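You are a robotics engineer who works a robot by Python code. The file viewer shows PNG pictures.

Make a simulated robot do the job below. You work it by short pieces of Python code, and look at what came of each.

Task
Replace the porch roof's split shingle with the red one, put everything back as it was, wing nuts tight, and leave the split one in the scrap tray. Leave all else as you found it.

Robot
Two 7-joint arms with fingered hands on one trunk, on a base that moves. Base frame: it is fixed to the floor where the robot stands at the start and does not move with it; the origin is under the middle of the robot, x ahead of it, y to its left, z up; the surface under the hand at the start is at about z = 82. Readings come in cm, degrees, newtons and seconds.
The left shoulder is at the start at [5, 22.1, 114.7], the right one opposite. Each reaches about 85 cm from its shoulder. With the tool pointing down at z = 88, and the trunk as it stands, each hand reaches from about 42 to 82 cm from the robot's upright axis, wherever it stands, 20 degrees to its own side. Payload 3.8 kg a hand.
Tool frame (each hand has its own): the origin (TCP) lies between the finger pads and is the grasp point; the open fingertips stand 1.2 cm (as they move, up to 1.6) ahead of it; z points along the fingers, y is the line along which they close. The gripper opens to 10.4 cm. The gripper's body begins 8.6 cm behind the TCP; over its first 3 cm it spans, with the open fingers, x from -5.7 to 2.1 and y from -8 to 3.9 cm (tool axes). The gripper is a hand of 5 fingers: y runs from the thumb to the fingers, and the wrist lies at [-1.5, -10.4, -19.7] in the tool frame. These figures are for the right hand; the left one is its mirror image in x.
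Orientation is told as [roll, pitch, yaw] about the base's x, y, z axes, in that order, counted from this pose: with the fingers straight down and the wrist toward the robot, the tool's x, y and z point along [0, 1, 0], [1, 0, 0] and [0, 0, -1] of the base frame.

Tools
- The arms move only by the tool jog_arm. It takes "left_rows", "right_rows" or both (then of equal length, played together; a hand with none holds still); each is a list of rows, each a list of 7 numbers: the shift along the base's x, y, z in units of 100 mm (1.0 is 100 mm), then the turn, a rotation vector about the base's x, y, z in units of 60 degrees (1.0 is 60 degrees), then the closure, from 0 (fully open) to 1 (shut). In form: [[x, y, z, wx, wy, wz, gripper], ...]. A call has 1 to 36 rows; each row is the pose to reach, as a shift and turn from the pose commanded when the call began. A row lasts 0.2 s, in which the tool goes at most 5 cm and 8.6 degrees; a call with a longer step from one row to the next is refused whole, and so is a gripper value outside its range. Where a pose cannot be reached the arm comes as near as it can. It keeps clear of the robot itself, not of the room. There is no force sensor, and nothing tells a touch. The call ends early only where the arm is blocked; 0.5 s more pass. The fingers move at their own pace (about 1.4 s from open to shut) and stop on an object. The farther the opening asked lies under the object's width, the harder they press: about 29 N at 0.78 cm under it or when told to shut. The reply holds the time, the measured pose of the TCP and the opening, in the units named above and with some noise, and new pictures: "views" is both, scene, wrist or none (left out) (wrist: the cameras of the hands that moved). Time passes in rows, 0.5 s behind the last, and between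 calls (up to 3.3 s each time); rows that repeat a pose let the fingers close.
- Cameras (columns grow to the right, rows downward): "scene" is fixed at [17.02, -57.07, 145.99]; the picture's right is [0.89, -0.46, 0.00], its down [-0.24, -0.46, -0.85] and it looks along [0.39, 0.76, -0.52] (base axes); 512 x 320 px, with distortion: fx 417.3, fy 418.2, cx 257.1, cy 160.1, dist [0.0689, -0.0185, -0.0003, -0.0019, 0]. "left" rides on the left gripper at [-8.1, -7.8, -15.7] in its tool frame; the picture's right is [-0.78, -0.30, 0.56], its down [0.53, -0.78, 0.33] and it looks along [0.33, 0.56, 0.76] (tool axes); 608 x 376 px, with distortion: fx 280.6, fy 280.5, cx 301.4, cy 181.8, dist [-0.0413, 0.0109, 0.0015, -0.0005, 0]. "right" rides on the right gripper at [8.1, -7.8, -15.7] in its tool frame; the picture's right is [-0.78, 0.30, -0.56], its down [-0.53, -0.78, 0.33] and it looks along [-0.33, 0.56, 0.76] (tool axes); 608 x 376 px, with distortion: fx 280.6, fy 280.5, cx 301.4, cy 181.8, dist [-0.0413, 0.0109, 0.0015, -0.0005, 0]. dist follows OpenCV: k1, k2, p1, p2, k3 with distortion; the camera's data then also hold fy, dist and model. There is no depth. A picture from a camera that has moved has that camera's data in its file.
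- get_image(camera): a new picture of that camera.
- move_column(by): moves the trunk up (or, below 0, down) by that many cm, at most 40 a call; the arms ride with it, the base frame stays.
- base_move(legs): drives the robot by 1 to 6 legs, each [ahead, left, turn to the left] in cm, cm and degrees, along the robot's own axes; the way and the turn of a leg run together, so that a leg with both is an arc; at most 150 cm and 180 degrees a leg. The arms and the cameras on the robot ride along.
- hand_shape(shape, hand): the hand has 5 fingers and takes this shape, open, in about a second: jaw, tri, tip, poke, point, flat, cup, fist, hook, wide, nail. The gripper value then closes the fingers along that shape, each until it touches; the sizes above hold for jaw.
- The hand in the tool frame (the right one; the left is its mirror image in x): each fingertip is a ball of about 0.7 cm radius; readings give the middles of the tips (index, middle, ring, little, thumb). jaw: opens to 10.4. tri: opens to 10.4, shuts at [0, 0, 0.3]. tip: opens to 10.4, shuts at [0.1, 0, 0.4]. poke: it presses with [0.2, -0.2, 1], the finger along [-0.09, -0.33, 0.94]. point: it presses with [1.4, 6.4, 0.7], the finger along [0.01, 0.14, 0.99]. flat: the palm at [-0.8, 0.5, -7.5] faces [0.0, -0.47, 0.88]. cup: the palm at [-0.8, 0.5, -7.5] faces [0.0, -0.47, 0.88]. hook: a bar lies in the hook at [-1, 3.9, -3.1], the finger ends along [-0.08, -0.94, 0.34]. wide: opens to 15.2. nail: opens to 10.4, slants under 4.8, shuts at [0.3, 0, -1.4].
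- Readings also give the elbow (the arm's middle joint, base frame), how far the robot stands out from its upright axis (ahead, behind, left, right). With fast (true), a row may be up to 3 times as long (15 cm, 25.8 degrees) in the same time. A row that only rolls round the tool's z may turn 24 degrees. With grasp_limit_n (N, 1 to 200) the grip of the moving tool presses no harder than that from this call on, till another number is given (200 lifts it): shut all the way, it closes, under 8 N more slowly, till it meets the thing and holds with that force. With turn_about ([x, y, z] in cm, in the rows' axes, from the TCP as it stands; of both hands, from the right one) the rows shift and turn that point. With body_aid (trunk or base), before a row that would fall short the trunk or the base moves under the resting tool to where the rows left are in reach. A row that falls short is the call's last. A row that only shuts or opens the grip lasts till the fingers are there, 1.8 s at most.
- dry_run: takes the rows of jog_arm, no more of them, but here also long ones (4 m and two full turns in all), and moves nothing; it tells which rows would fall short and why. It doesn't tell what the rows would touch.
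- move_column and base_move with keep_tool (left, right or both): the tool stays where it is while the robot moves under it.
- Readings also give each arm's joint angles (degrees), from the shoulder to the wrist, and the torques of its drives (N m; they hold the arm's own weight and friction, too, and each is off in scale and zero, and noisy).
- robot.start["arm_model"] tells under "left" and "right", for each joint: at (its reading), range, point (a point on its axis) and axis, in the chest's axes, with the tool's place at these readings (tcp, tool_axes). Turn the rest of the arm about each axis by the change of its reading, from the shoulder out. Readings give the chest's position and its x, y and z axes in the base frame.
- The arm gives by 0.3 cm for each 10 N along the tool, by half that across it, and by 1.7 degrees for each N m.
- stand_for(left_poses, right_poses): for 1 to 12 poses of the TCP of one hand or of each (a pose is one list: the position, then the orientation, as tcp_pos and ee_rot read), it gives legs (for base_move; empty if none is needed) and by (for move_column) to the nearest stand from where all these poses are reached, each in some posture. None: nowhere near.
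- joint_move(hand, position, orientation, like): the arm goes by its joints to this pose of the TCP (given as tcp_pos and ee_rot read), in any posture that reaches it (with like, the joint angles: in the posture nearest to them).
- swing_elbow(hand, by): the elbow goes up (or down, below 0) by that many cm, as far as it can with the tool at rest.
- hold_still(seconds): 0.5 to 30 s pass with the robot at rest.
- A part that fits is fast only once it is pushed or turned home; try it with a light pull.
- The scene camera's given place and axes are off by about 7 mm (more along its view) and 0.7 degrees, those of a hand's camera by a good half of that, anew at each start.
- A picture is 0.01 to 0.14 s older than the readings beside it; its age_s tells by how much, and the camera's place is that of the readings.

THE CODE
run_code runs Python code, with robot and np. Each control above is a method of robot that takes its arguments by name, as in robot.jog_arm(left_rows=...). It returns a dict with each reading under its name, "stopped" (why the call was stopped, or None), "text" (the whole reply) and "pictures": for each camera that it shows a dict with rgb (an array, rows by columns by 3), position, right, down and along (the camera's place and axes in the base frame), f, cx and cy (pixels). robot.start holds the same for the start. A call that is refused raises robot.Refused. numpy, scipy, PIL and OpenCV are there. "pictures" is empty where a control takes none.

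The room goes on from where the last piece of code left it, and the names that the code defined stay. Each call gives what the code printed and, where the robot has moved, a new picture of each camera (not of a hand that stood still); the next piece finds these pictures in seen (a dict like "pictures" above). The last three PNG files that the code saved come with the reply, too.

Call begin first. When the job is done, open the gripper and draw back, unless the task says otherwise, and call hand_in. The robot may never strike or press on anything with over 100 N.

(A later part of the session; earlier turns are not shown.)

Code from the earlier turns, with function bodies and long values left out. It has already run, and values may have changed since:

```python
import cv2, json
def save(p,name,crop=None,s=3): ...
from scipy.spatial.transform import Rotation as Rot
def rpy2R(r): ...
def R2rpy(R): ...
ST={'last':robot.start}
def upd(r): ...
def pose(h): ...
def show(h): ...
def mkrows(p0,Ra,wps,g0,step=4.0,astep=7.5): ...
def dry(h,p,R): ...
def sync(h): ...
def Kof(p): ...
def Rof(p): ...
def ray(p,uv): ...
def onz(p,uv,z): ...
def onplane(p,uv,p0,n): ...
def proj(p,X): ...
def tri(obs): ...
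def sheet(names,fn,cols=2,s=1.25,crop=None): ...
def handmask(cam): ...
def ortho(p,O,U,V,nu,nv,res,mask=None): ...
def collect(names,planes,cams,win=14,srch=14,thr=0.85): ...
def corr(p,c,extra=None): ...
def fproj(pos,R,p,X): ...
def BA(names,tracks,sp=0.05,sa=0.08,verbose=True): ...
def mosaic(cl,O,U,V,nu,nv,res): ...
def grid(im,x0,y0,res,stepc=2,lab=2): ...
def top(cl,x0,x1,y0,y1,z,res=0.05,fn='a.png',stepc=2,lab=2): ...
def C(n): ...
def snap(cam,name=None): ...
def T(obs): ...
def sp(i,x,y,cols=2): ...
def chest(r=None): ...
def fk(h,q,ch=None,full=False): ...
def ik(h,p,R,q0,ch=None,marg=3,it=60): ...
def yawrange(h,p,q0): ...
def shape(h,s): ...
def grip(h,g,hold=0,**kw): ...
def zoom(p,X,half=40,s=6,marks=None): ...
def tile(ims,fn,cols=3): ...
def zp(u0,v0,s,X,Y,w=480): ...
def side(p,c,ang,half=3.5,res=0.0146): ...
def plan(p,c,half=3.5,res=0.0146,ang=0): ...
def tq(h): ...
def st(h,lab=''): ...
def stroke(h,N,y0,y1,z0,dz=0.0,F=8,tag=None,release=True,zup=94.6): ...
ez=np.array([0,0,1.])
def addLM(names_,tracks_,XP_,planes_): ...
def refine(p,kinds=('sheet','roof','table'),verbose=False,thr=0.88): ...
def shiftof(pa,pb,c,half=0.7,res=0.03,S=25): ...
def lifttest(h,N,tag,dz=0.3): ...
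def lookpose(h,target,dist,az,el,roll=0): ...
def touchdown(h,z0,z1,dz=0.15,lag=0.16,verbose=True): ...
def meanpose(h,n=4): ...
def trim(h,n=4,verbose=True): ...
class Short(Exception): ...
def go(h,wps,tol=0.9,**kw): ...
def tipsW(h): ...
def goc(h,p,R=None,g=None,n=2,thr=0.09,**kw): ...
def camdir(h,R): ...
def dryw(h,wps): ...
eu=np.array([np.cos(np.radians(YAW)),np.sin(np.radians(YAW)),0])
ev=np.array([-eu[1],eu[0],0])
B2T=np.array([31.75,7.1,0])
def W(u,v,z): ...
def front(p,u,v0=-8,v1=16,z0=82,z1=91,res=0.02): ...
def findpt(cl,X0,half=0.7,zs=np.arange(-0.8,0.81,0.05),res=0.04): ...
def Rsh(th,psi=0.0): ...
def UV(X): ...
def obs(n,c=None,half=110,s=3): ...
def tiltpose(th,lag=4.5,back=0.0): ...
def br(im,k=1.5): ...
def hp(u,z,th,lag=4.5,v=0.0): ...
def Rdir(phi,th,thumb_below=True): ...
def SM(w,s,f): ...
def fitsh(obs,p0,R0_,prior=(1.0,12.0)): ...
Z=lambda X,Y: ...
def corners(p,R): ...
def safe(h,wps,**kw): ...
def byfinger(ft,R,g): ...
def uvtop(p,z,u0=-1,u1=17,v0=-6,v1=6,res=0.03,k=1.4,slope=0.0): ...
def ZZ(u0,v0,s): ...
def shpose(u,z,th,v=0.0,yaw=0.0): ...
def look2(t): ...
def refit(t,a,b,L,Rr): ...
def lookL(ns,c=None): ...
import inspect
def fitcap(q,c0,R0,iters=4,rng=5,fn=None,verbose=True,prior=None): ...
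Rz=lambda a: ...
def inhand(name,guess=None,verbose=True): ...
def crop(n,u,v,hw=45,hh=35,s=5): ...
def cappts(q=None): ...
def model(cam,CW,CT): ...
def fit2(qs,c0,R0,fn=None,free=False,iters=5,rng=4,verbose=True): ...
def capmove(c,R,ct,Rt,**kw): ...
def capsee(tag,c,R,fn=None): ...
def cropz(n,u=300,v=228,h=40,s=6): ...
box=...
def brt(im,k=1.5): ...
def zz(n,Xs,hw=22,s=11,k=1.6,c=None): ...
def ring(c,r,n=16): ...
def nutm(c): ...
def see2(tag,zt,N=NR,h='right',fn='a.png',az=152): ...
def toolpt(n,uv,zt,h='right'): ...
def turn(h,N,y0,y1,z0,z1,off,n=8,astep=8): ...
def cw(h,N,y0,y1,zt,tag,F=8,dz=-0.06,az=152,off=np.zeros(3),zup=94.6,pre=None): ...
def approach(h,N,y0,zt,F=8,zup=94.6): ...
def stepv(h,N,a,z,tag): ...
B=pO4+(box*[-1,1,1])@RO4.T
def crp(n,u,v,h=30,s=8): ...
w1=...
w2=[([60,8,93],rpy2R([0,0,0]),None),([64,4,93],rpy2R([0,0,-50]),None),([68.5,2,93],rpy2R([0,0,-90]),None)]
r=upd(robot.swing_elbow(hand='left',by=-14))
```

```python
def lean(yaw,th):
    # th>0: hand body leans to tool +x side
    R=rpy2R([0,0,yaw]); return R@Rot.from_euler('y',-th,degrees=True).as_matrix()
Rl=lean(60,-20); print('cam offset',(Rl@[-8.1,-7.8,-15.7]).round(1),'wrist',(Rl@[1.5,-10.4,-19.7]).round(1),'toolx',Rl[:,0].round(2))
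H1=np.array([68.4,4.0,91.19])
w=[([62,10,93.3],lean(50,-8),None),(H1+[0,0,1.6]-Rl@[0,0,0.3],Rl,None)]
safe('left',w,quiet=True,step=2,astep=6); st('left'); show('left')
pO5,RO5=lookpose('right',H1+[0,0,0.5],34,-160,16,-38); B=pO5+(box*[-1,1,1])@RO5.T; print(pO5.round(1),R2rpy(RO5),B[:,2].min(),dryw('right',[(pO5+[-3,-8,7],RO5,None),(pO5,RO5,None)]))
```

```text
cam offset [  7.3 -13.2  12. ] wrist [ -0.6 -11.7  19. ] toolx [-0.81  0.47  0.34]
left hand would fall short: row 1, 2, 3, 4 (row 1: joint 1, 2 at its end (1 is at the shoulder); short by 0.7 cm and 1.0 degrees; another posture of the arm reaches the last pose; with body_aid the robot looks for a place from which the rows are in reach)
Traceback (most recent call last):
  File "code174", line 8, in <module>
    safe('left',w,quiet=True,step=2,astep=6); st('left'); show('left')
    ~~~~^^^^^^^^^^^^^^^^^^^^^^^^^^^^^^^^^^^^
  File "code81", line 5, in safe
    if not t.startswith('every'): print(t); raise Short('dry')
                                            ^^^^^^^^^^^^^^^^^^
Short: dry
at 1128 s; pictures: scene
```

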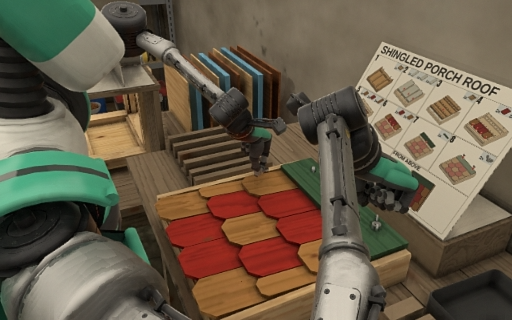

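```python
safe('right',[([58,-12,108],rpy2R([0,0,25]),None)],quiet=True); show('right'); print(ST['last']['stands out'])
r=upd(robot.base_move(legs=[[-2,-13,0]])); print(r['robot x, y, heading'],r['stopped'],r['stands out'])
sync('left');sync('right');show('left');show('right'); st('left')
print(dryw('left',[(H1+[0,0,1.6]-Rl@[0,0,0.3],Rl,None),(H1-Rl@[0,0,0.3],Rl,None)]))
```

```text
right t 1129.5 [57.87, -11.97, 108.03] [-0.1, 0.0, 24.8] w 0.01 q [106.2, 56.1, -79.7, 117.5, 79.9, -74.1, 38.9] elb [32.38, -44.45, 119.87]
[53.8, 38.6, 47.4, 51.5]
[7.08, -12.73, -0.2] None [53.8, 38.3, 47.1, 51.7]
left t 1131.4 [55.07, 2.74, 93.01] [0.0, -0.1, 35.3] w 0.14 q [-63.9, 136.3, 64.2, 121.2, 60.7, -86.9, 115.7] elb [33.94, 27.21, 122.17]
right t 1131.4 [55.98, -25.11, 107.95] [-0.1, -0.2, 24.6] w 0.01 q [106.1, 56.1, -79.8, 117.5, 79.7, -74.0, 39.0] elb [30.3, -57.68, 119.73]
 [55.07, 2.74, 93.01] [0.0, -0.1, 35.3] w 0.14 tq [13.35, 1.29, 6.21, -0.42, -0.77, -0.48, -0.06] tips [[-0.14, 1.04, 0.48], [0.83, -0.29, -5.28], [-0.07, -1.06, 0.24]]
left hand would fall short: row 2, 3, 4 (row 2: joint 1, 2 at its end (1 is at the shoulder); short by 4.2 cm and 10.0 degrees; another posture of the arm reaches the last pose; with body_aid the robot looks for a place from which the rows are in reach)
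at 1131 s; pictures: scene, right, left
```

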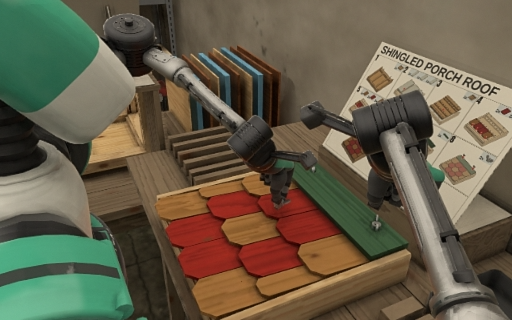

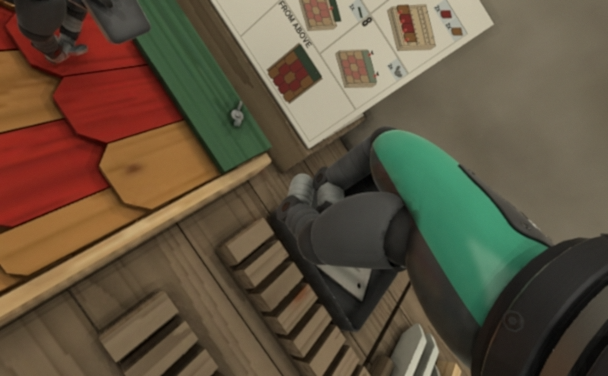

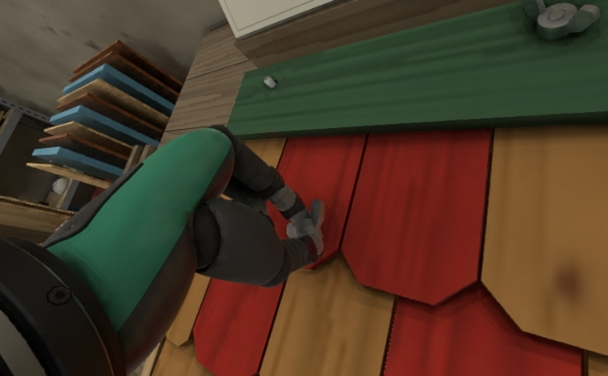

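```python
print(ZZ); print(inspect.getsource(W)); 
for P in [(58,6),(59,8),(59,14),(62,15),(66,16)]:
    for yw in (60,30,0):
        Rl=lean(yw,-20); t=dryw('left',[(np.array([P[0],P[1],92]),Rl,None),(np.array([P[0],P[1],89.8]),Rl,None)]); print(P,yw,t[:110])
snap('left','x46');snap('right','x46r')
top([refine('w20l'),refine('x46r')],48,76,-18,22,88.7,res=0.04,fn='a.png');
```

```text
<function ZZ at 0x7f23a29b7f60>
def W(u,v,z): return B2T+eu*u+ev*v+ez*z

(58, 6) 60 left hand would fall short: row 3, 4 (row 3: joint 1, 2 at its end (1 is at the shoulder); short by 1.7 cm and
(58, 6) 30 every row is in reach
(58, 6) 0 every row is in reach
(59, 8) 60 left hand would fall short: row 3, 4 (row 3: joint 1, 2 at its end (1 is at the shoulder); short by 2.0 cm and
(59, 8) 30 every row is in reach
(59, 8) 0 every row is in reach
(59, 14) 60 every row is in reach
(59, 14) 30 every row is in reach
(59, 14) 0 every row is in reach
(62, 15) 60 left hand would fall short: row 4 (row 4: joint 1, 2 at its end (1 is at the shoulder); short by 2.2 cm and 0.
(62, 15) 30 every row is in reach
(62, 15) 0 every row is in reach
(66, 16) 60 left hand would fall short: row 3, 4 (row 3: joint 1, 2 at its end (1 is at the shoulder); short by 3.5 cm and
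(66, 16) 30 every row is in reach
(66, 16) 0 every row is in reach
at 1131 s; pictures: scene, a.png
```

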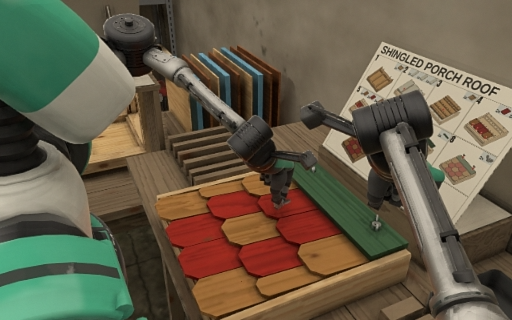

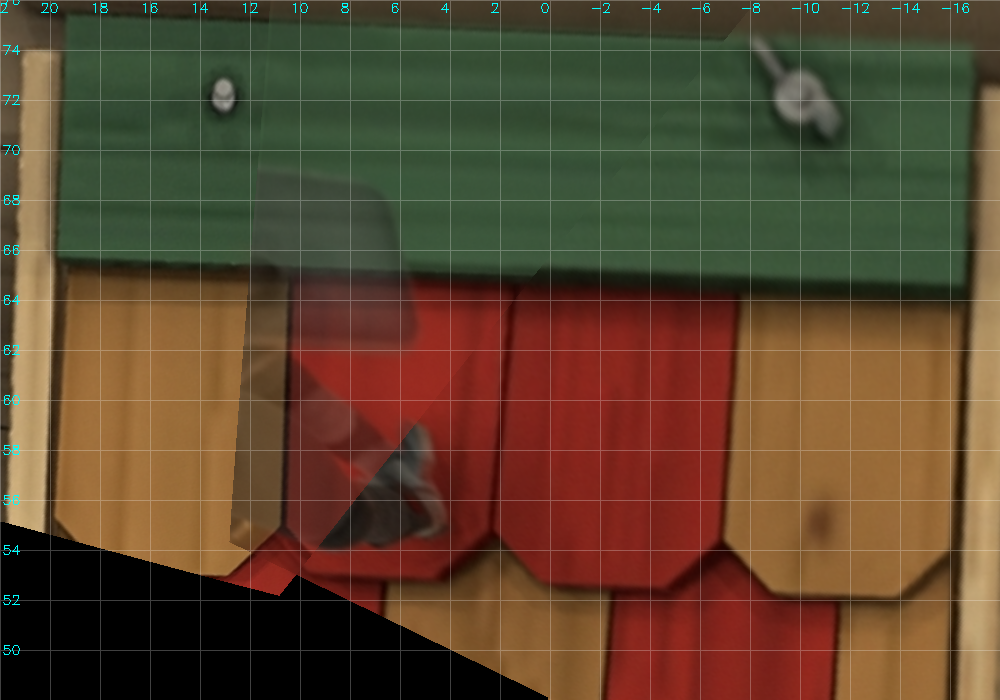

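```python
print(B2T,eu,ev,ez)
for P in [(68,4),(68,7),(67.5,8)]:
    for yw in (30,15,0,-30):
        Rl=lean(yw,-20); t=dryw('left',[(np.array([P[0],P[1],93]),Rl,None),(np.array([P[0],P[1],91.4]),Rl,None)]); print(P,yw,t[:130])
print(T([('w20l',proj(C('w20l'),[58,6,88.7])[0])]*2) if 0 else '')
```

```text
[31.75  7.1   0.  ] [ 0.9991944  -0.04013179  0.        ] [0.04013179 0.9991944  0.        ] [0. 0. 1.]
(68, 4) 30 left hand would fall short: row 2, 3, 4 (row 2: joint 1, 2 at its end (1 is at the shoulder); short by 1.9 cm and 3.0 degrees; ano
(68, 4) 15 left hand would fall short: row 3, 4 (row 3: joint 1, 2 at its end (1 is at the shoulder); short by 4.3 cm and 9.0 degrees; anothe
(68, 4) 0 left hand would fall short: row 5 (row 5: joint 1, 2 at its end (1 is at the shoulder); short by 1.7 cm and 0.0 degrees; another p
(68, 4) -30 every row is in reach
(68, 7) 30 left hand would fall short: row 3, 4 (row 3: joint 1, 2 at its end (1 is at the shoulder); short by 4.5 cm and 7.0 degrees; anothe
(68, 7) 15 left hand would fall short: row 3, 4 (row 3: joint 1, 2 at its end (1 is at the shoulder); short by 1.6 cm and 3.0 degrees; anothe
(68, 7) 0 every row is in reach
(68, 7) -30 every row is in reach
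(67.5, 8) 30 left hand would fall short: row 3, 4 (row 3: joint 1, 2 at its end (1 is at the shoulder); short by 3.6 cm and 6.0 degrees; anothe
(67.5, 8) 15 left hand would fall short: row 4 (row 4: joint 1, 2 at its end (1 is at the shoulder); short by 0.9 cm and 0.0 degrees; another p
(67.5, 8) 0 every row is in reach
(67.5, 8) -30 every row is in reach
at 1131 s; pictures: scene
```

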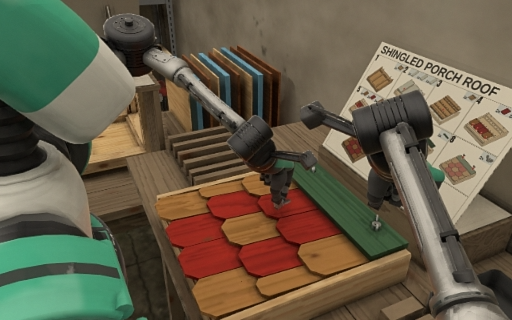

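```python
H1=np.array([68.6,3.0,91.19]); Rl=lean(-90,-20)
w=[([58,5,93.2],lean(0,-5),None),([62,5,93.2],lean(-45,-12),None),(H1+[0,0,1.6]-Rl@[0,0,0.3],Rl,None)]
print(dryw('left',w+[(H1-Rl@[0,0,0.3],Rl,None)]))
safe('left',w,quiet=True,step=2,astep=6); st('left'); show('left')
pO5,RO5=lookpose('right',H1+[0,0,0.5],36,-125,14,-38); B=pO5+(box*[-1,1,1])@RO5.T; print(pO5.round(1),R2rpy(RO5),B[:,2].min(),B[:,0].max(),dryw('right',[(pO5+[-3,-8,7],RO5,None),(pO5,RO5,None)]))
```

```text
every row is in reach
 [68.58, 3.09, 92.97] [19.7, -0.2, -90.1] w 0.27 tq [15.84, 1.78, 6.67, -1.29, 0.33, 0.45, 0.02] tips [[-0.07, 0.89, 0.48], [0.82, -0.24, -5.58], [-0.07, -1.06, 0.24]]
left t 1136.2 [68.58, 3.09, 92.97] [19.7, -0.2, -90.1] w 0.27 q [-67.6, 137.3, 59.0, 78.3, 140.6, -42.8, -86.1] elb [34.63, 27.16, 121.22]
[ 65.3 -16.3  98.3] [ -9.89820853 -53.42380151  62.87690075] 94.51824193395913 70.55805927279701 every row is in reach
at 1136 s; pictures: scene, left
```

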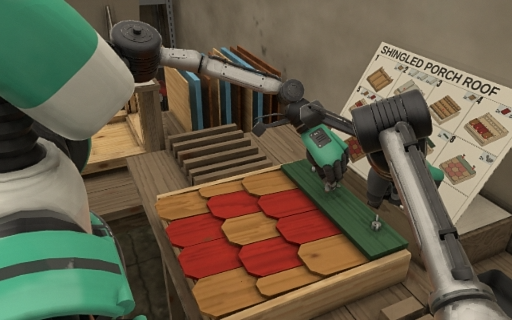

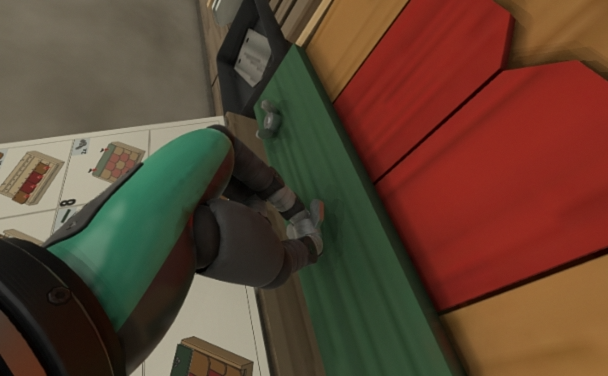

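```python
safe('right',[(pO5+[-3,-8,7],RO5,None),(pO5,RO5,None)],quiet=True); show('right')
snap('right','x47r');snap('left','x47l'); refine('x47r',kinds=('sheet',),verbose=True)
Hc=H1+[0,0,1.6]
tile([brt(side('x47r',Hc,0,3,0.0125)),brt(side('x47l',Hc,0,3,0.0125)),brt(plan('x47l',Hc,3,0.0125))],'a.png')
```

```text
right t 1139.3 [65.39, -16.18, 98.18] [-10.0, -53.4, 63.2] w 0.01 q [47.4, 46.2, -50.6, 100.3, 134.3, -14.7, -81.2] elb [27.19, -54.38, 101.0]
x47r n 39 corr [-0.02 -0.   -0.01  0.   -0.    0.04] res 0.11328343528415985
at 1139 s; pictures: scene, right, a.png
```

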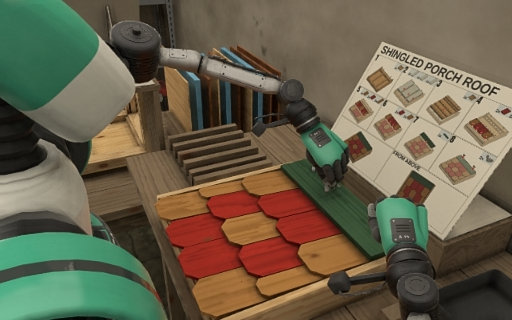

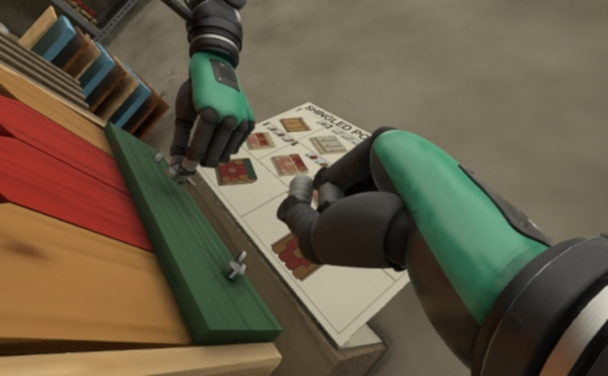

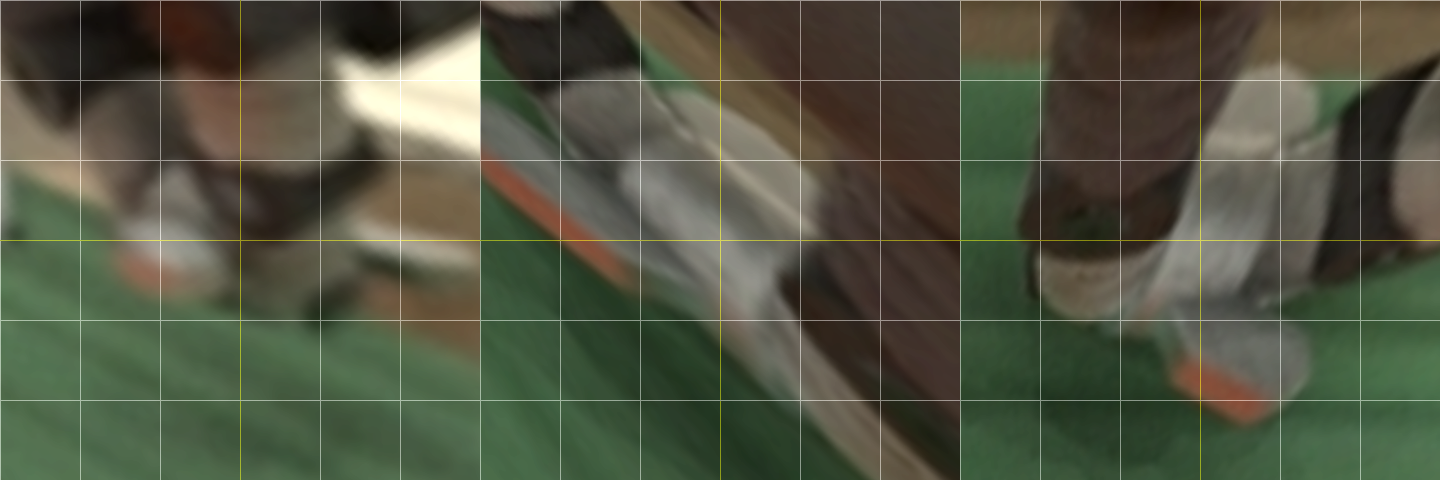

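```python
p=H1-Rl@[0,0,0.3]
go('left',(p+[0,0,0.3],None,None),quiet=True,step=0.5); st('left'); snap('right','x48r')
go('left',(p+[0,0,0.0],None,None),quiet=True,step=0.2); st('left'); snap('right','x49r')
go('left',(p+[0,0,-0.12],None,None),quiet=True,step=0.2); st('left'); snap('right','x50r')
tile([brt(side(refine(n,kinds=('sheet',)),H1,-35,3,0.0125)) for n in['x48r','x49r','x50r']],'a.png')
```

```text
[68.58, 3.14, 91.73] [19.7, -0.2, -89.9] w 0.2 tq [16.12, 2.59, 6.61, -1.15, 0.38, 0.39, 0.04] tips [[-0.03, 0.92, 0.33], [0.85, -0.22, -5.37], [-0.08, -0.96, 0.34]]
 [68.56, 3.08, 91.38] [19.7, -0.2, -89.9] w 0.23 tq [14.76, 2.62, 6.01, -0.9, 0.38, 0.04, -0.03] tips [[-0.03, 0.92, 0.33], [0.85, -0.22, -5.37], [-0.08, -0.96, 0.34]]
 [68.57, 3.04, 91.35] [19.7, -0.2, -90.0] w 0.41 tq [14.57, 2.28, 5.97, -1.51, 0.26, 0.13, -0.03] tips [[-0.03, 0.92, 0.33], [0.79, -0.28, -5.77], [0.0, -0.84, 0.32]]
at 1143 s; pictures: scene, left, a.png
```

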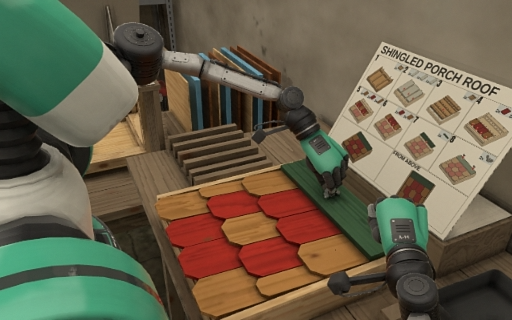

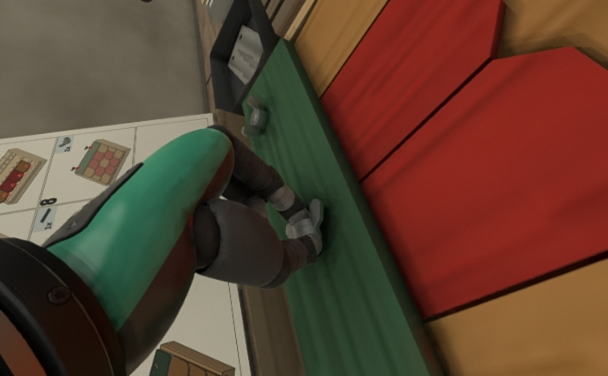

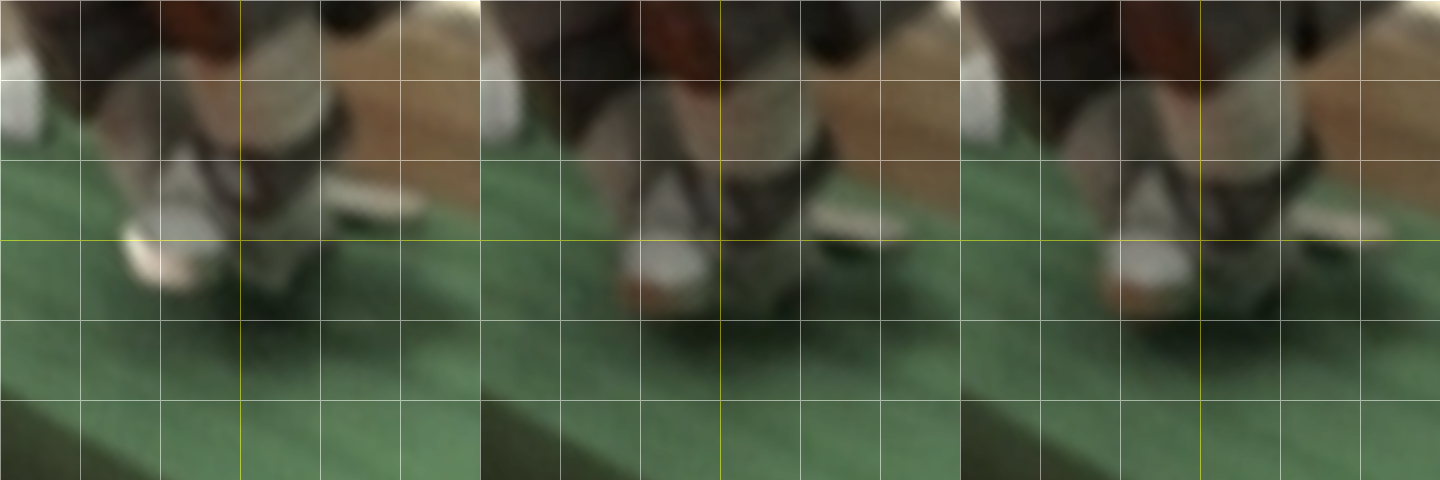

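```python
go('left',(p+[0,0,-0.02],None,None),quiet=True)
grip('left',0.84,hold=1); snap('left','x51'); grip('left',0.66,hold=2); snap('left','x52'); snap('right','x52r'); st('left')
go('left',(p+[0,0,3.5],None,None),quiet=True,step=0.8); snap('left','x53'); snap('right','x53r')
tile([cropz(n,u=308) for n in['x51','x52']]+[cv2.resize(i,(479,479)) for i in [brt(plan('x53',H1,3,0.0125)),brt(side(refine('x52r',kinds=('sheet',)),H1,-35,3,0.0125)),brt(side(refine('x53r',kinds=('sheet',)),H1,-35,3,0.0125))]],'a.png')
```

```text
[68.43, 3.18, 91.42] [19.7, -0.1, -90.0] w 3.07 tq [15.46, 2.3, 6.5, -1.45, 0.29, 0.21, -0.01] tips [[0.06, 1.99, 0.34], [0.93, -0.41, -5.23], [-0.04, -2.26, 0.25]]
at 1148 s; pictures: scene, left, a.png
```

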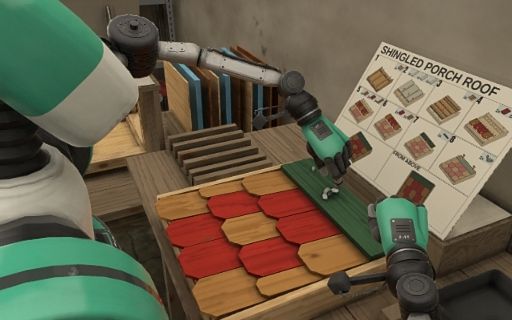

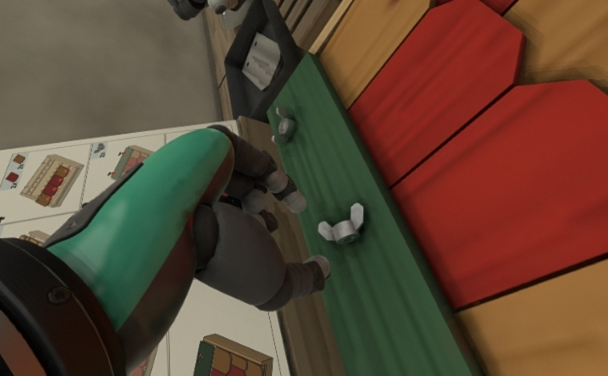

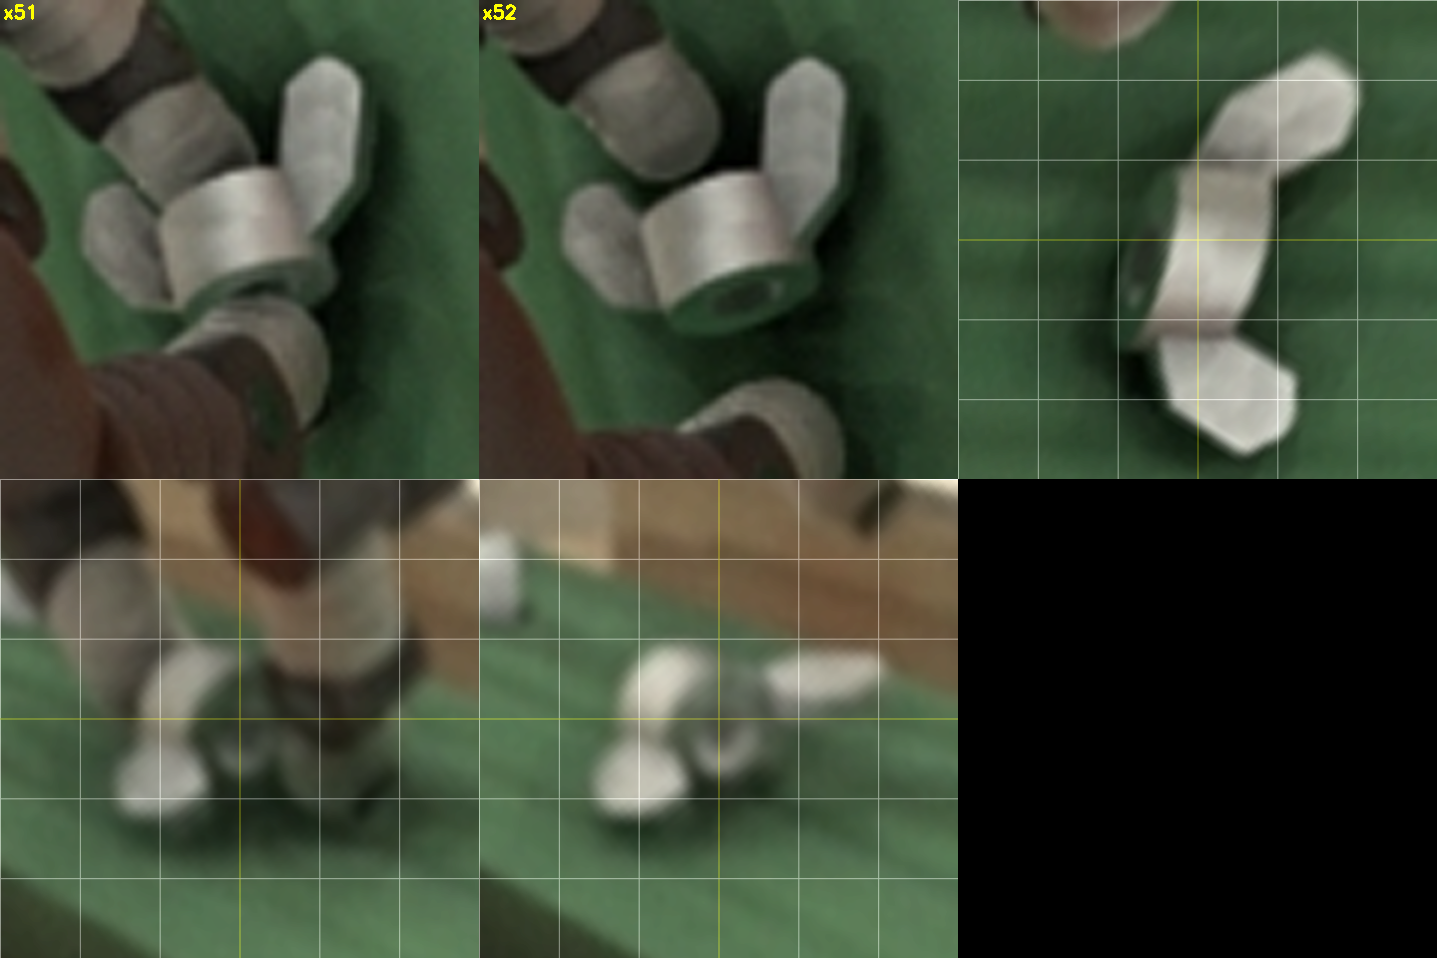

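```python
safe('left',[([64,8,101],lean(-60,-10),None),([56,18,108],rpy2R([0,0,0]),None)],quiet=True); show('left')
try:
    r=upd(robot.joint_move(hand='left',position=[55,16,110],orientation=[0,0,0],like=[100,55,-80,115,70,-75,50])); print(r['text'][:300])
except robot.Refused as e: print('refused',e)
sync('left'); show('left'); print(ST['last']['stands out'])
```

```text
left t 1151.2 [56.06, 18.21, 107.83] [-0.3, -0.2, 0.3] w 3.69 q [6.2, 131.4, 4.4, 118.1, 106.3, -41.3, 37.7] elb [15.51, 30.75, 135.11]
time: 1154.8
left_tcp_pos: [55.05, 16.03, 109.95]
left_ee_rot: [0.1, -0.1, -0.1]
left_grip_width: 3.69
left_shape: tip
left_fingertips: [[-0.12, 2.51, 0.4], [0.89, -0.38, -4.62], [2.61, -0.62, -5.53], [3.72, -0.79, -6.08], [-0.04, -2.48, 0.29]]
left_joint angles: [98.5, 77.1, -66.8, 119.8, 77.4, -83
left t 1154.8 [55.05, 16.03, 109.95] [0.1, -0.1, -0.1] w 3.69 q [98.5, 77.1, -66.8, 119.8, 77.4, -83.7, 41.7] elb [20.83, 36.87, 117.52]
[61.0, 38.3, 57.0, 49.7]
at 1155 s; pictures: scene, left
```

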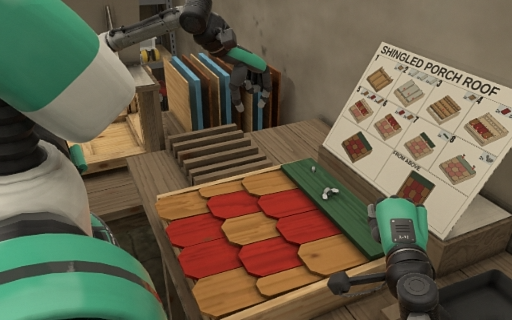

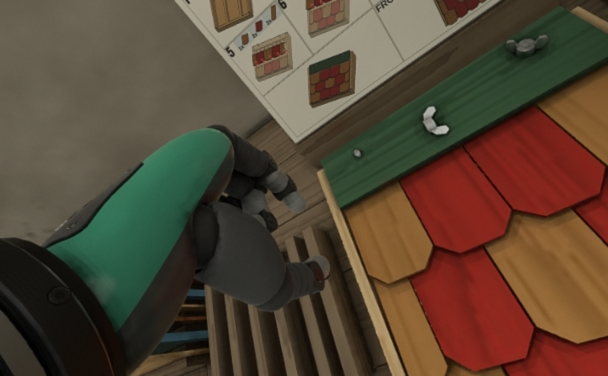

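```python
safe('right',[(pO5+[-4,-8,7],RO5,None)],quiet=True)
safe('left',[([70,11,99],rpy2R([0,-12,0]),None)],quiet=True); snap('left','x54'); 
safe('left',[([70,4,97],rpy2R([0,0,-45]),None)],quiet=True); snap('left','x55')
safe('left',[([66,1,97],rpy2R([0,0,45]),None)],quiet=True); snap('left','x56'); show('left')
for n in['x53','x54','x55','x56']: q=refine(n,verbose=True); print(q['position'].round(1))
tile([brt(plan(n,H1,3,0.01),1.3) for n in['x53','x54','x55','x56']],'a.png',cols=2)
```

```text
left t 1162.2 [65.84, 0.94, 96.99] [-0.4, 0.1, 45.4] w 3.69 q [92.7, 30.9, -82.9, 91.2, 49.6, -102.7, 99.8] elb [38.66, 21.66, 114.05]
x53 n 22 corr [-0.13 -0.    0.   -0.01  0.11  0.18] res 0.26547063558516015
[ 55.7  11.  107. ]
x54 n 38 corr [ 0.12  0.01 -0.02  0.03 -0.05  0.03] res 0.12794955208541126
[ 59.3   3.  113. ]
x55 n 37 corr [-0.02  0.02  0.1   0.12 -0.02  0.01] res 0.1014285989239383
[ 58.9   3.8 112.8]
x56 n 23 corr [ 0.01  0.01 -0.02 -0.   -0.03 -0.01] res 0.24763189906894922
[ 66.1 -10.1 112.8]
at 1162 s; pictures: scene, right, left, a.png
```

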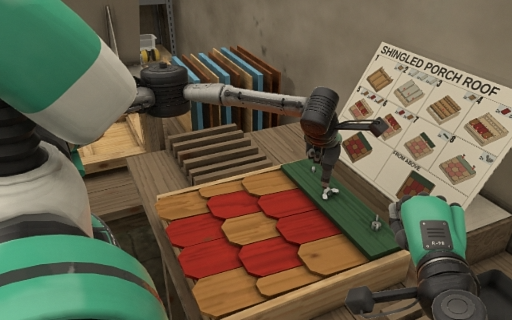

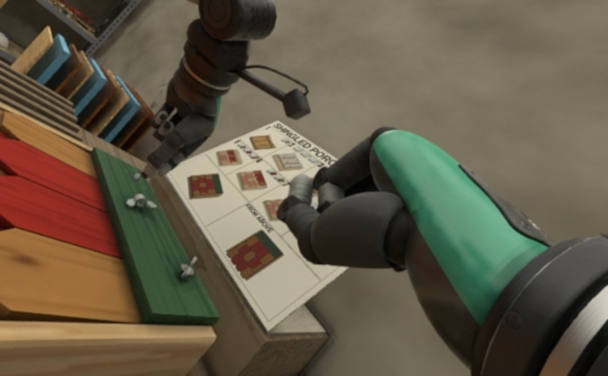

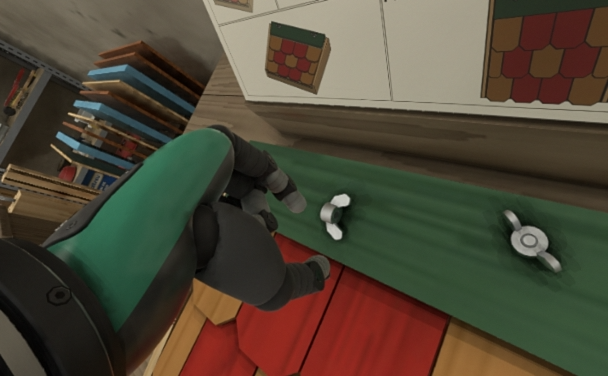

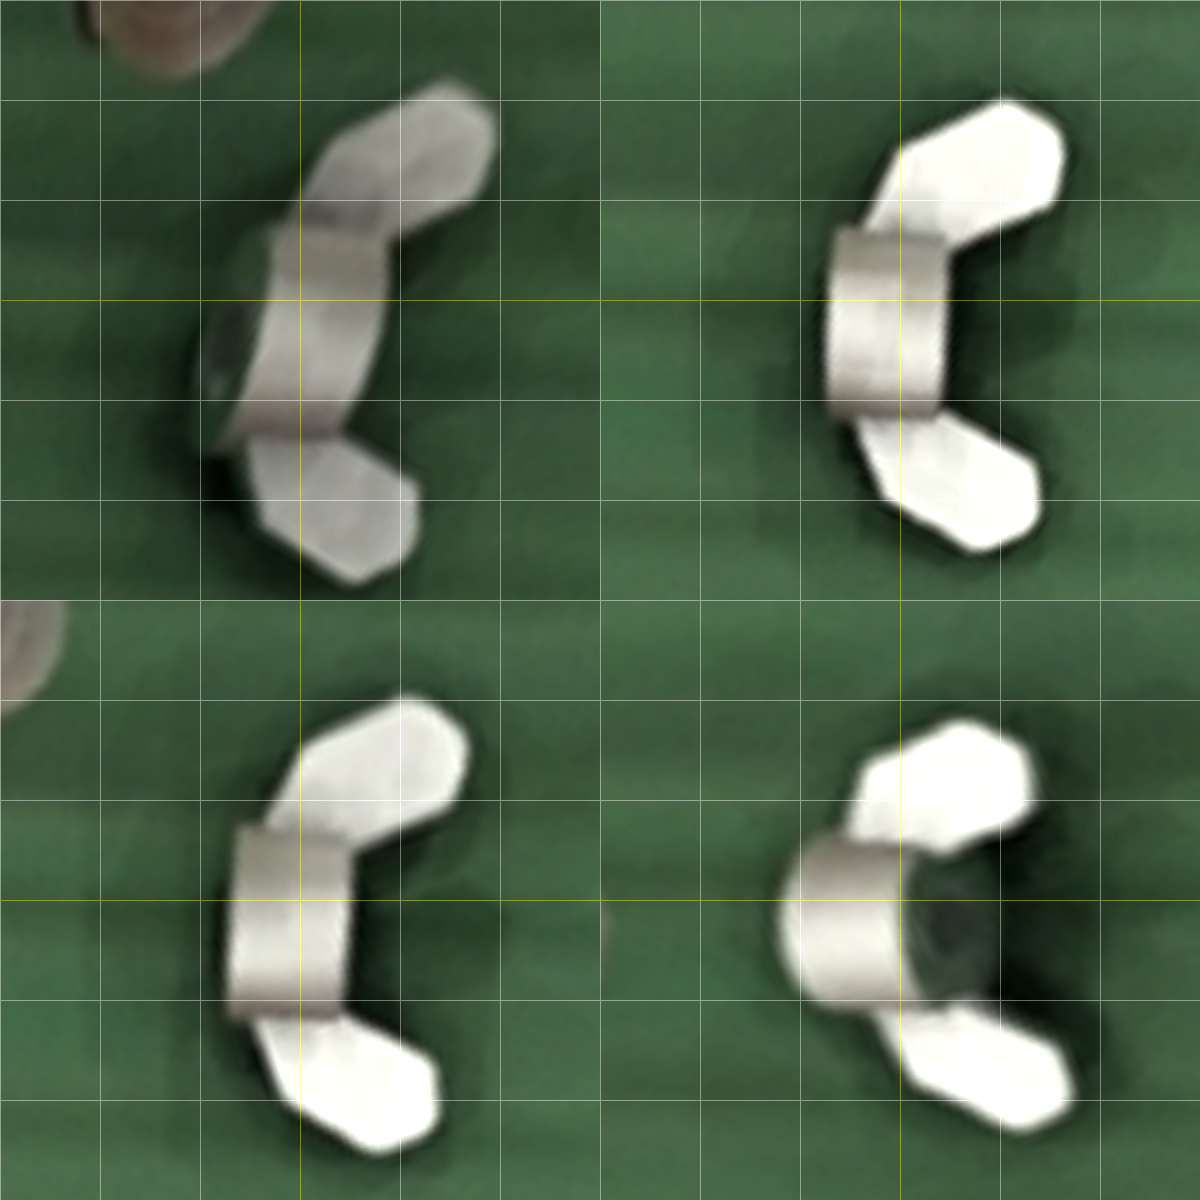

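```python
def trip(obs,c=H1,half=3,res=0.01):
    o=[]
    for n,(col,row) in obs:
        X=np.array([c[0]+half-row*res,c[1]+half-col*res,c[2]]); o.append((n,proj(C(n),X)[0]))
    return T(o)
A,ea=trip([('x53',(447,82)),('x54',(405,100)),('x55',(408,97)),('x56',(365,120))])
Bq,eb=trip([('x53',(355,581)),('x54',(378,549)),('x55',(377,551)),('x56',(422,530))])
print(A,ea,Bq,eb,np.linalg.norm(A-Bq))
d=(A-Bq)/np.linalg.norm(A-Bq); print('span dir',d.round(3),'yaw',np.degrees(np.arctan2(d[1],d[0])),'rise',np.degrees(np.arcsin(d[2])))
```

```text
[70.24  1.96 91.84] [0.09, 0.03, 0.03, 0.03] [66.29  2.15 90.53] [0.09, 0.05, 0.04, 0.02] 4.165897262295353
span dir [ 0.948 -0.046  0.314] yaw -2.7538769188965433 rise 18.32810089544213
at 1162 s; pictures: none, as the robot has not moved
```

```python
safe('left',[([66,1,97],rpy2R([0,0,-20]),None),([68.3,1,96],rpy2R([0,0,-92]),None)],quiet=True)
shape('left','poke'); upd(robot.hold_still(seconds=0.5)); print(ST['last']['left_fingertips']); show('left')
pO6,RO6=lookpose('right',H1+[0,0,0.5],36,-150,14,-38); B=pO6+(box*[-1,1,1])@RO6.T; print(pO6.round(1),R2rpy(RO6),B[:,2].min(),B[:,0].max())
safe('right',[(pO6+[-2,-3,4],RO6,None),(pO6,RO6,None)],quiet=True); snap('right','x57r'); snap('left','x57l')
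print(tipsW('left').round(2))
```

```text
[[-0.19, -0.02, 0.37], [0.83, -0.42, -4.66], [2.56, -0.75, -5.5], [3.77, -0.89, -6.2], [-0.62, -0.26, -4.13]]
left t 1168.6 [68.2, 1.06, 95.97] [0.0, 0.3, -91.9] w 0.0 q [87.6, 28.6, -69.6, 52.6, 108.2, -84.2, -70.0] elb [38.61, 20.78, 112.39]
[ 57.5 -13.1  98.3] [ -9.89820853 -53.42380151  37.87690075] 94.51824193395913 61.423762119251975
[[ 68.     1.1   95.62]
 [ 69.03   1.44 100.65]
 [ 70.77   1.71 101.49]
 [ 71.99   1.8  102.19]
 [ 67.58   1.33 100.12]]
at 1170 s; pictures: scene, right, left
```

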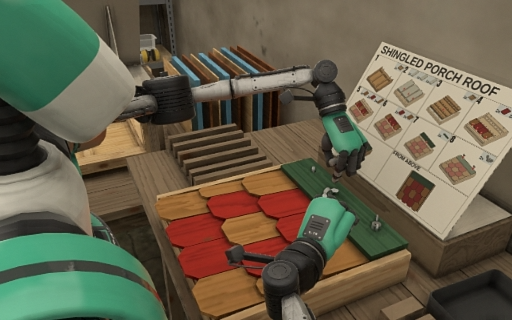

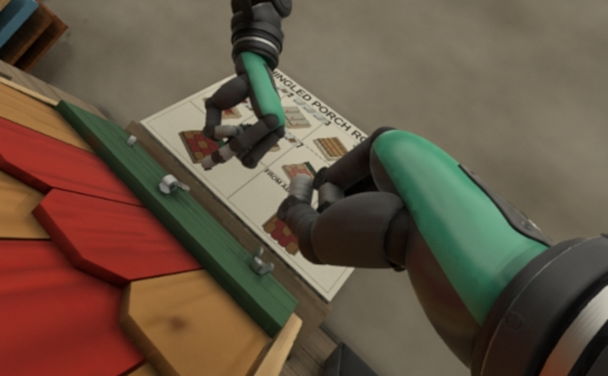

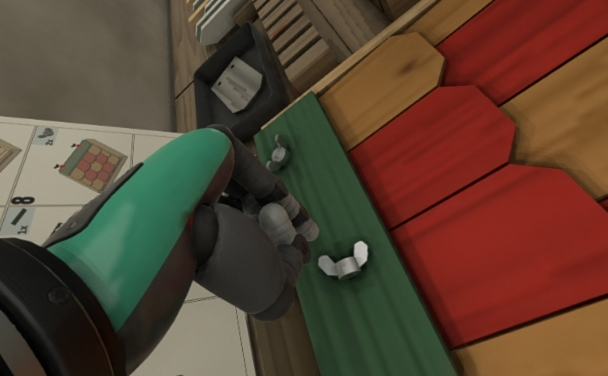

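```python
Rp=rpy2R([0,0,-92]); tipo=np.array([-0.19,-0.02,0.37])
def ball(X,**kw): return go('left',(np.array(X)-Rp@tipo,Rp,None),quiet=True,**kw)
def look(tag,c):
    snap('left',tag+'l');snap('right',tag+'r')
    return [cv2.resize(cropz(tag+'l',u=312),(400,400)),brt(side(refine(tag+'r',kinds=('sheet',)),c,-60,3,0.015))]
ball([68.3,1.0,93.5],step=1.2); ball([68.3,1.0,91.92],step=0.6); st('left'); print(tipsW('left')[0].round(2))
ims=look('x58',H1)
ball([68.32,1.9,91.92],step=0.3); print(tipsW('left')[0].round(2)); ims+=look('x59',H1)
ball([68.34,2.3,92.22],step=0.15); print(tipsW('left')[0].round(2)); ims+=look('x60',H1)
tile(ims[0::2]+ims[1::2],'a.png')
```

```text
[68.34, 0.93, 92.27] [0.0, 0.3, -91.9] w 0.0 tq [18.48, 1.84, 5.88, 2.69, 0.65, 0.23, 0.01] tips [[-0.19, -0.02, 0.37], [0.83, -0.42, -4.66], [-0.62, -0.26, -4.13]]
[68.15  0.96 91.9 ]
[68.32  1.93 92.05]
[68.43  2.17 92.25]
at 1174 s; pictures: scene, left, a.png
```

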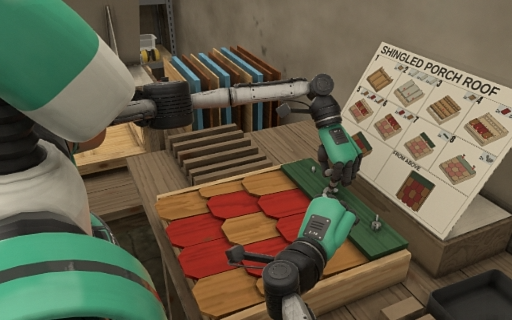

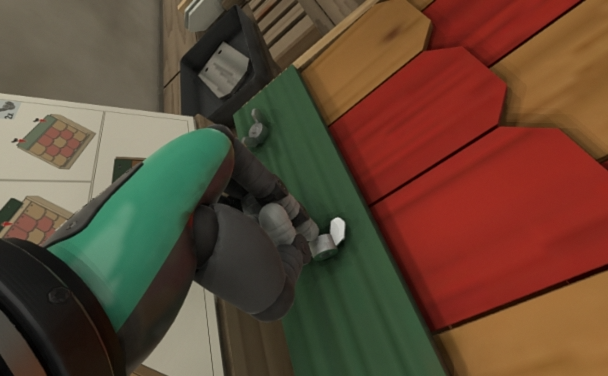

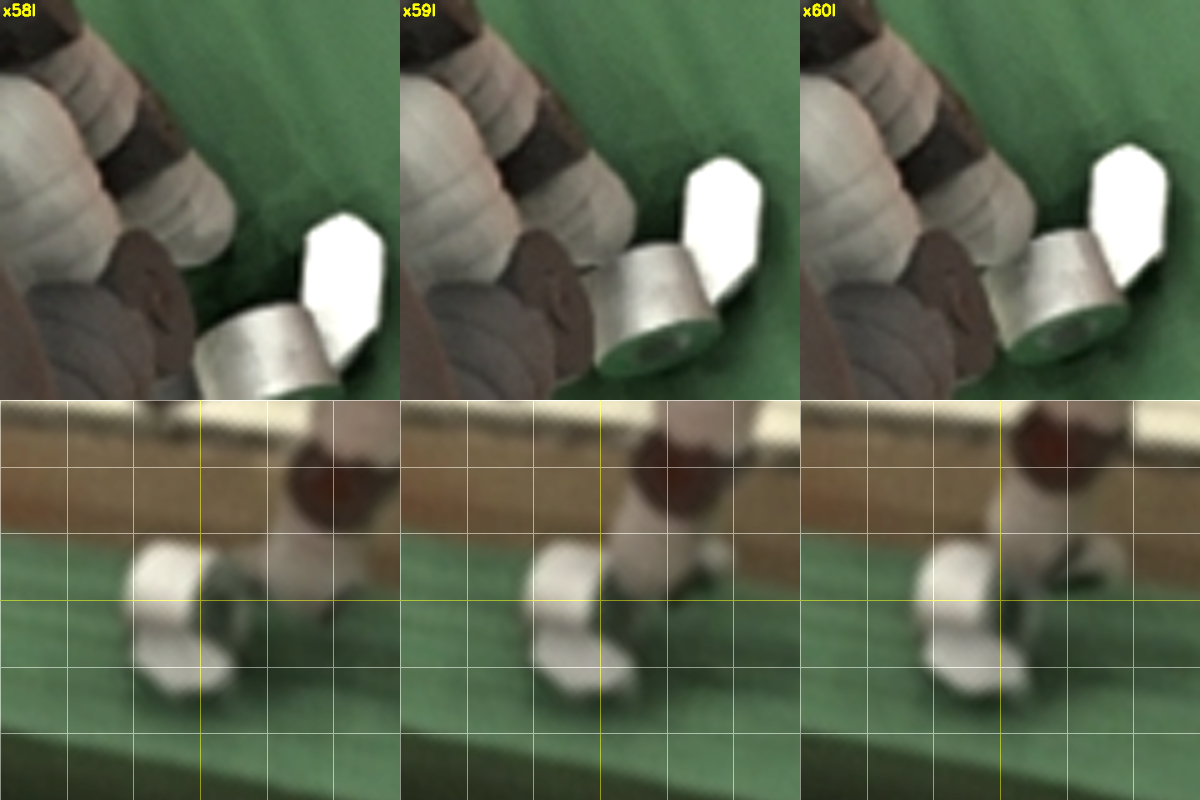

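```python
ims=[]
for i,X in enumerate([[68.35,2.7,92.25],[68.37,3.1,92.35],[68.39,3.5,92.45]]):
    ball(X,step=0.15); print(tipsW('left')[0].round(2)); ims+=look(f'x61{i}',H1)
tile(ims[0::2]+ims[1::2],'a.png')
```

```text
[68.33  2.5  92.31]
[68.37  2.85 92.42]
[68.42  3.38 92.59]
at 1177 s; pictures: scene, left, a.png
```

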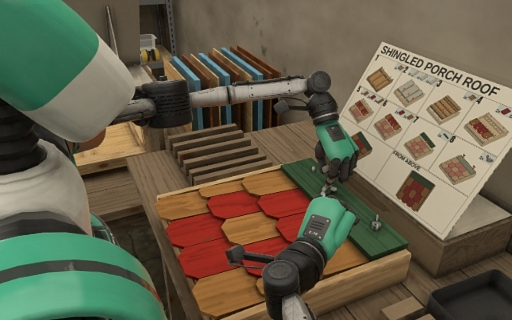

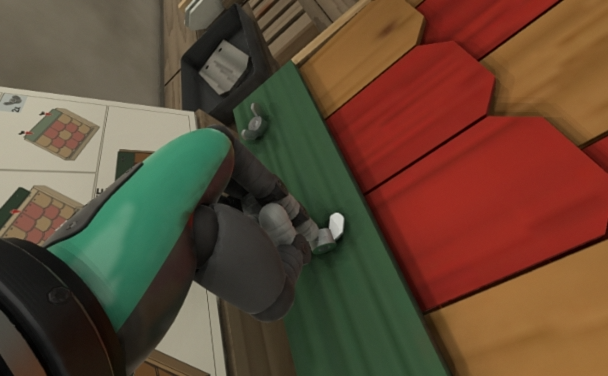

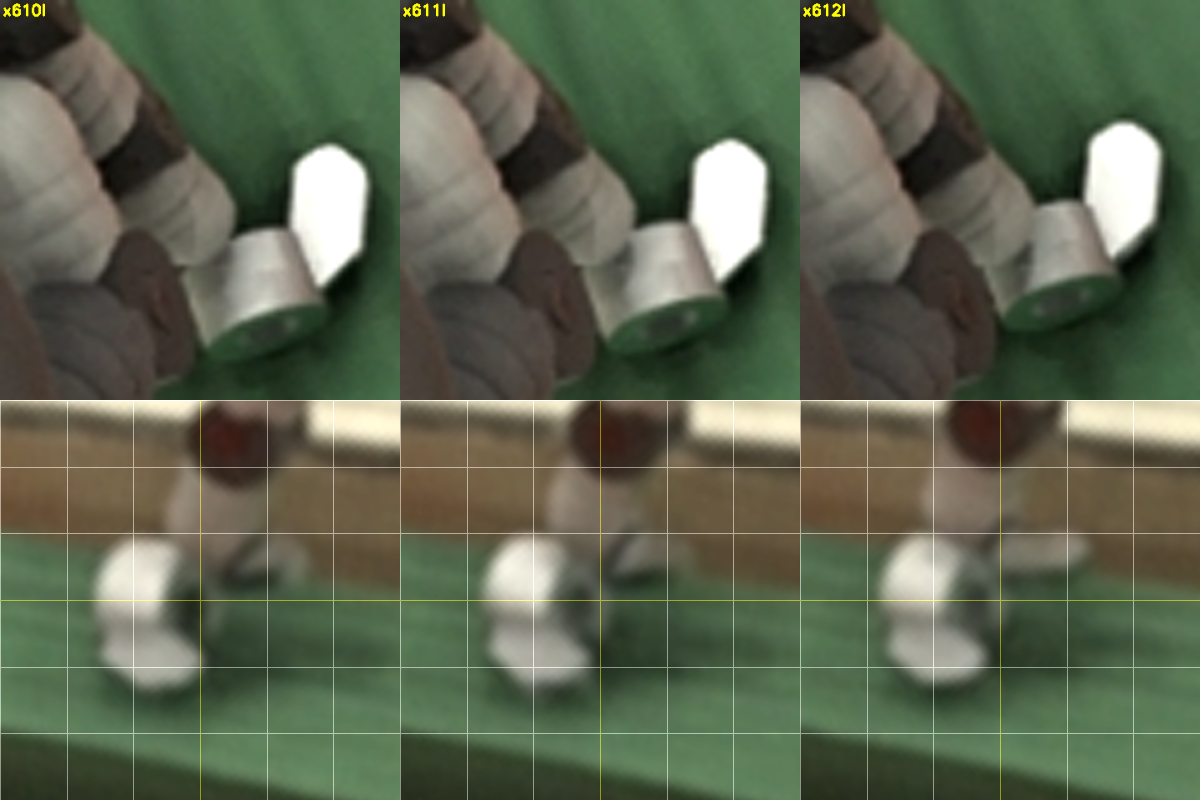

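```python
ball([68.39,2.0,92.3],step=0.4); ball([68.35,1.8,91.25],step=0.5); print(tipsW('left')[0].round(2))
ims=look('x62',H1+[0,1,0]); refine('x62l',verbose=True)
ims.append(brt(plan('x62l',H1+[0,1,0],3,0.015)))
tile(ims,'a.png')
```

```text
[68.45  1.75 91.36]
x62l n 19 corr [-0.13  0.05  0.2  -0.01  0.14  0.23] res 0.24728753422812133
at 1179 s; pictures: scene, left, a.png
```

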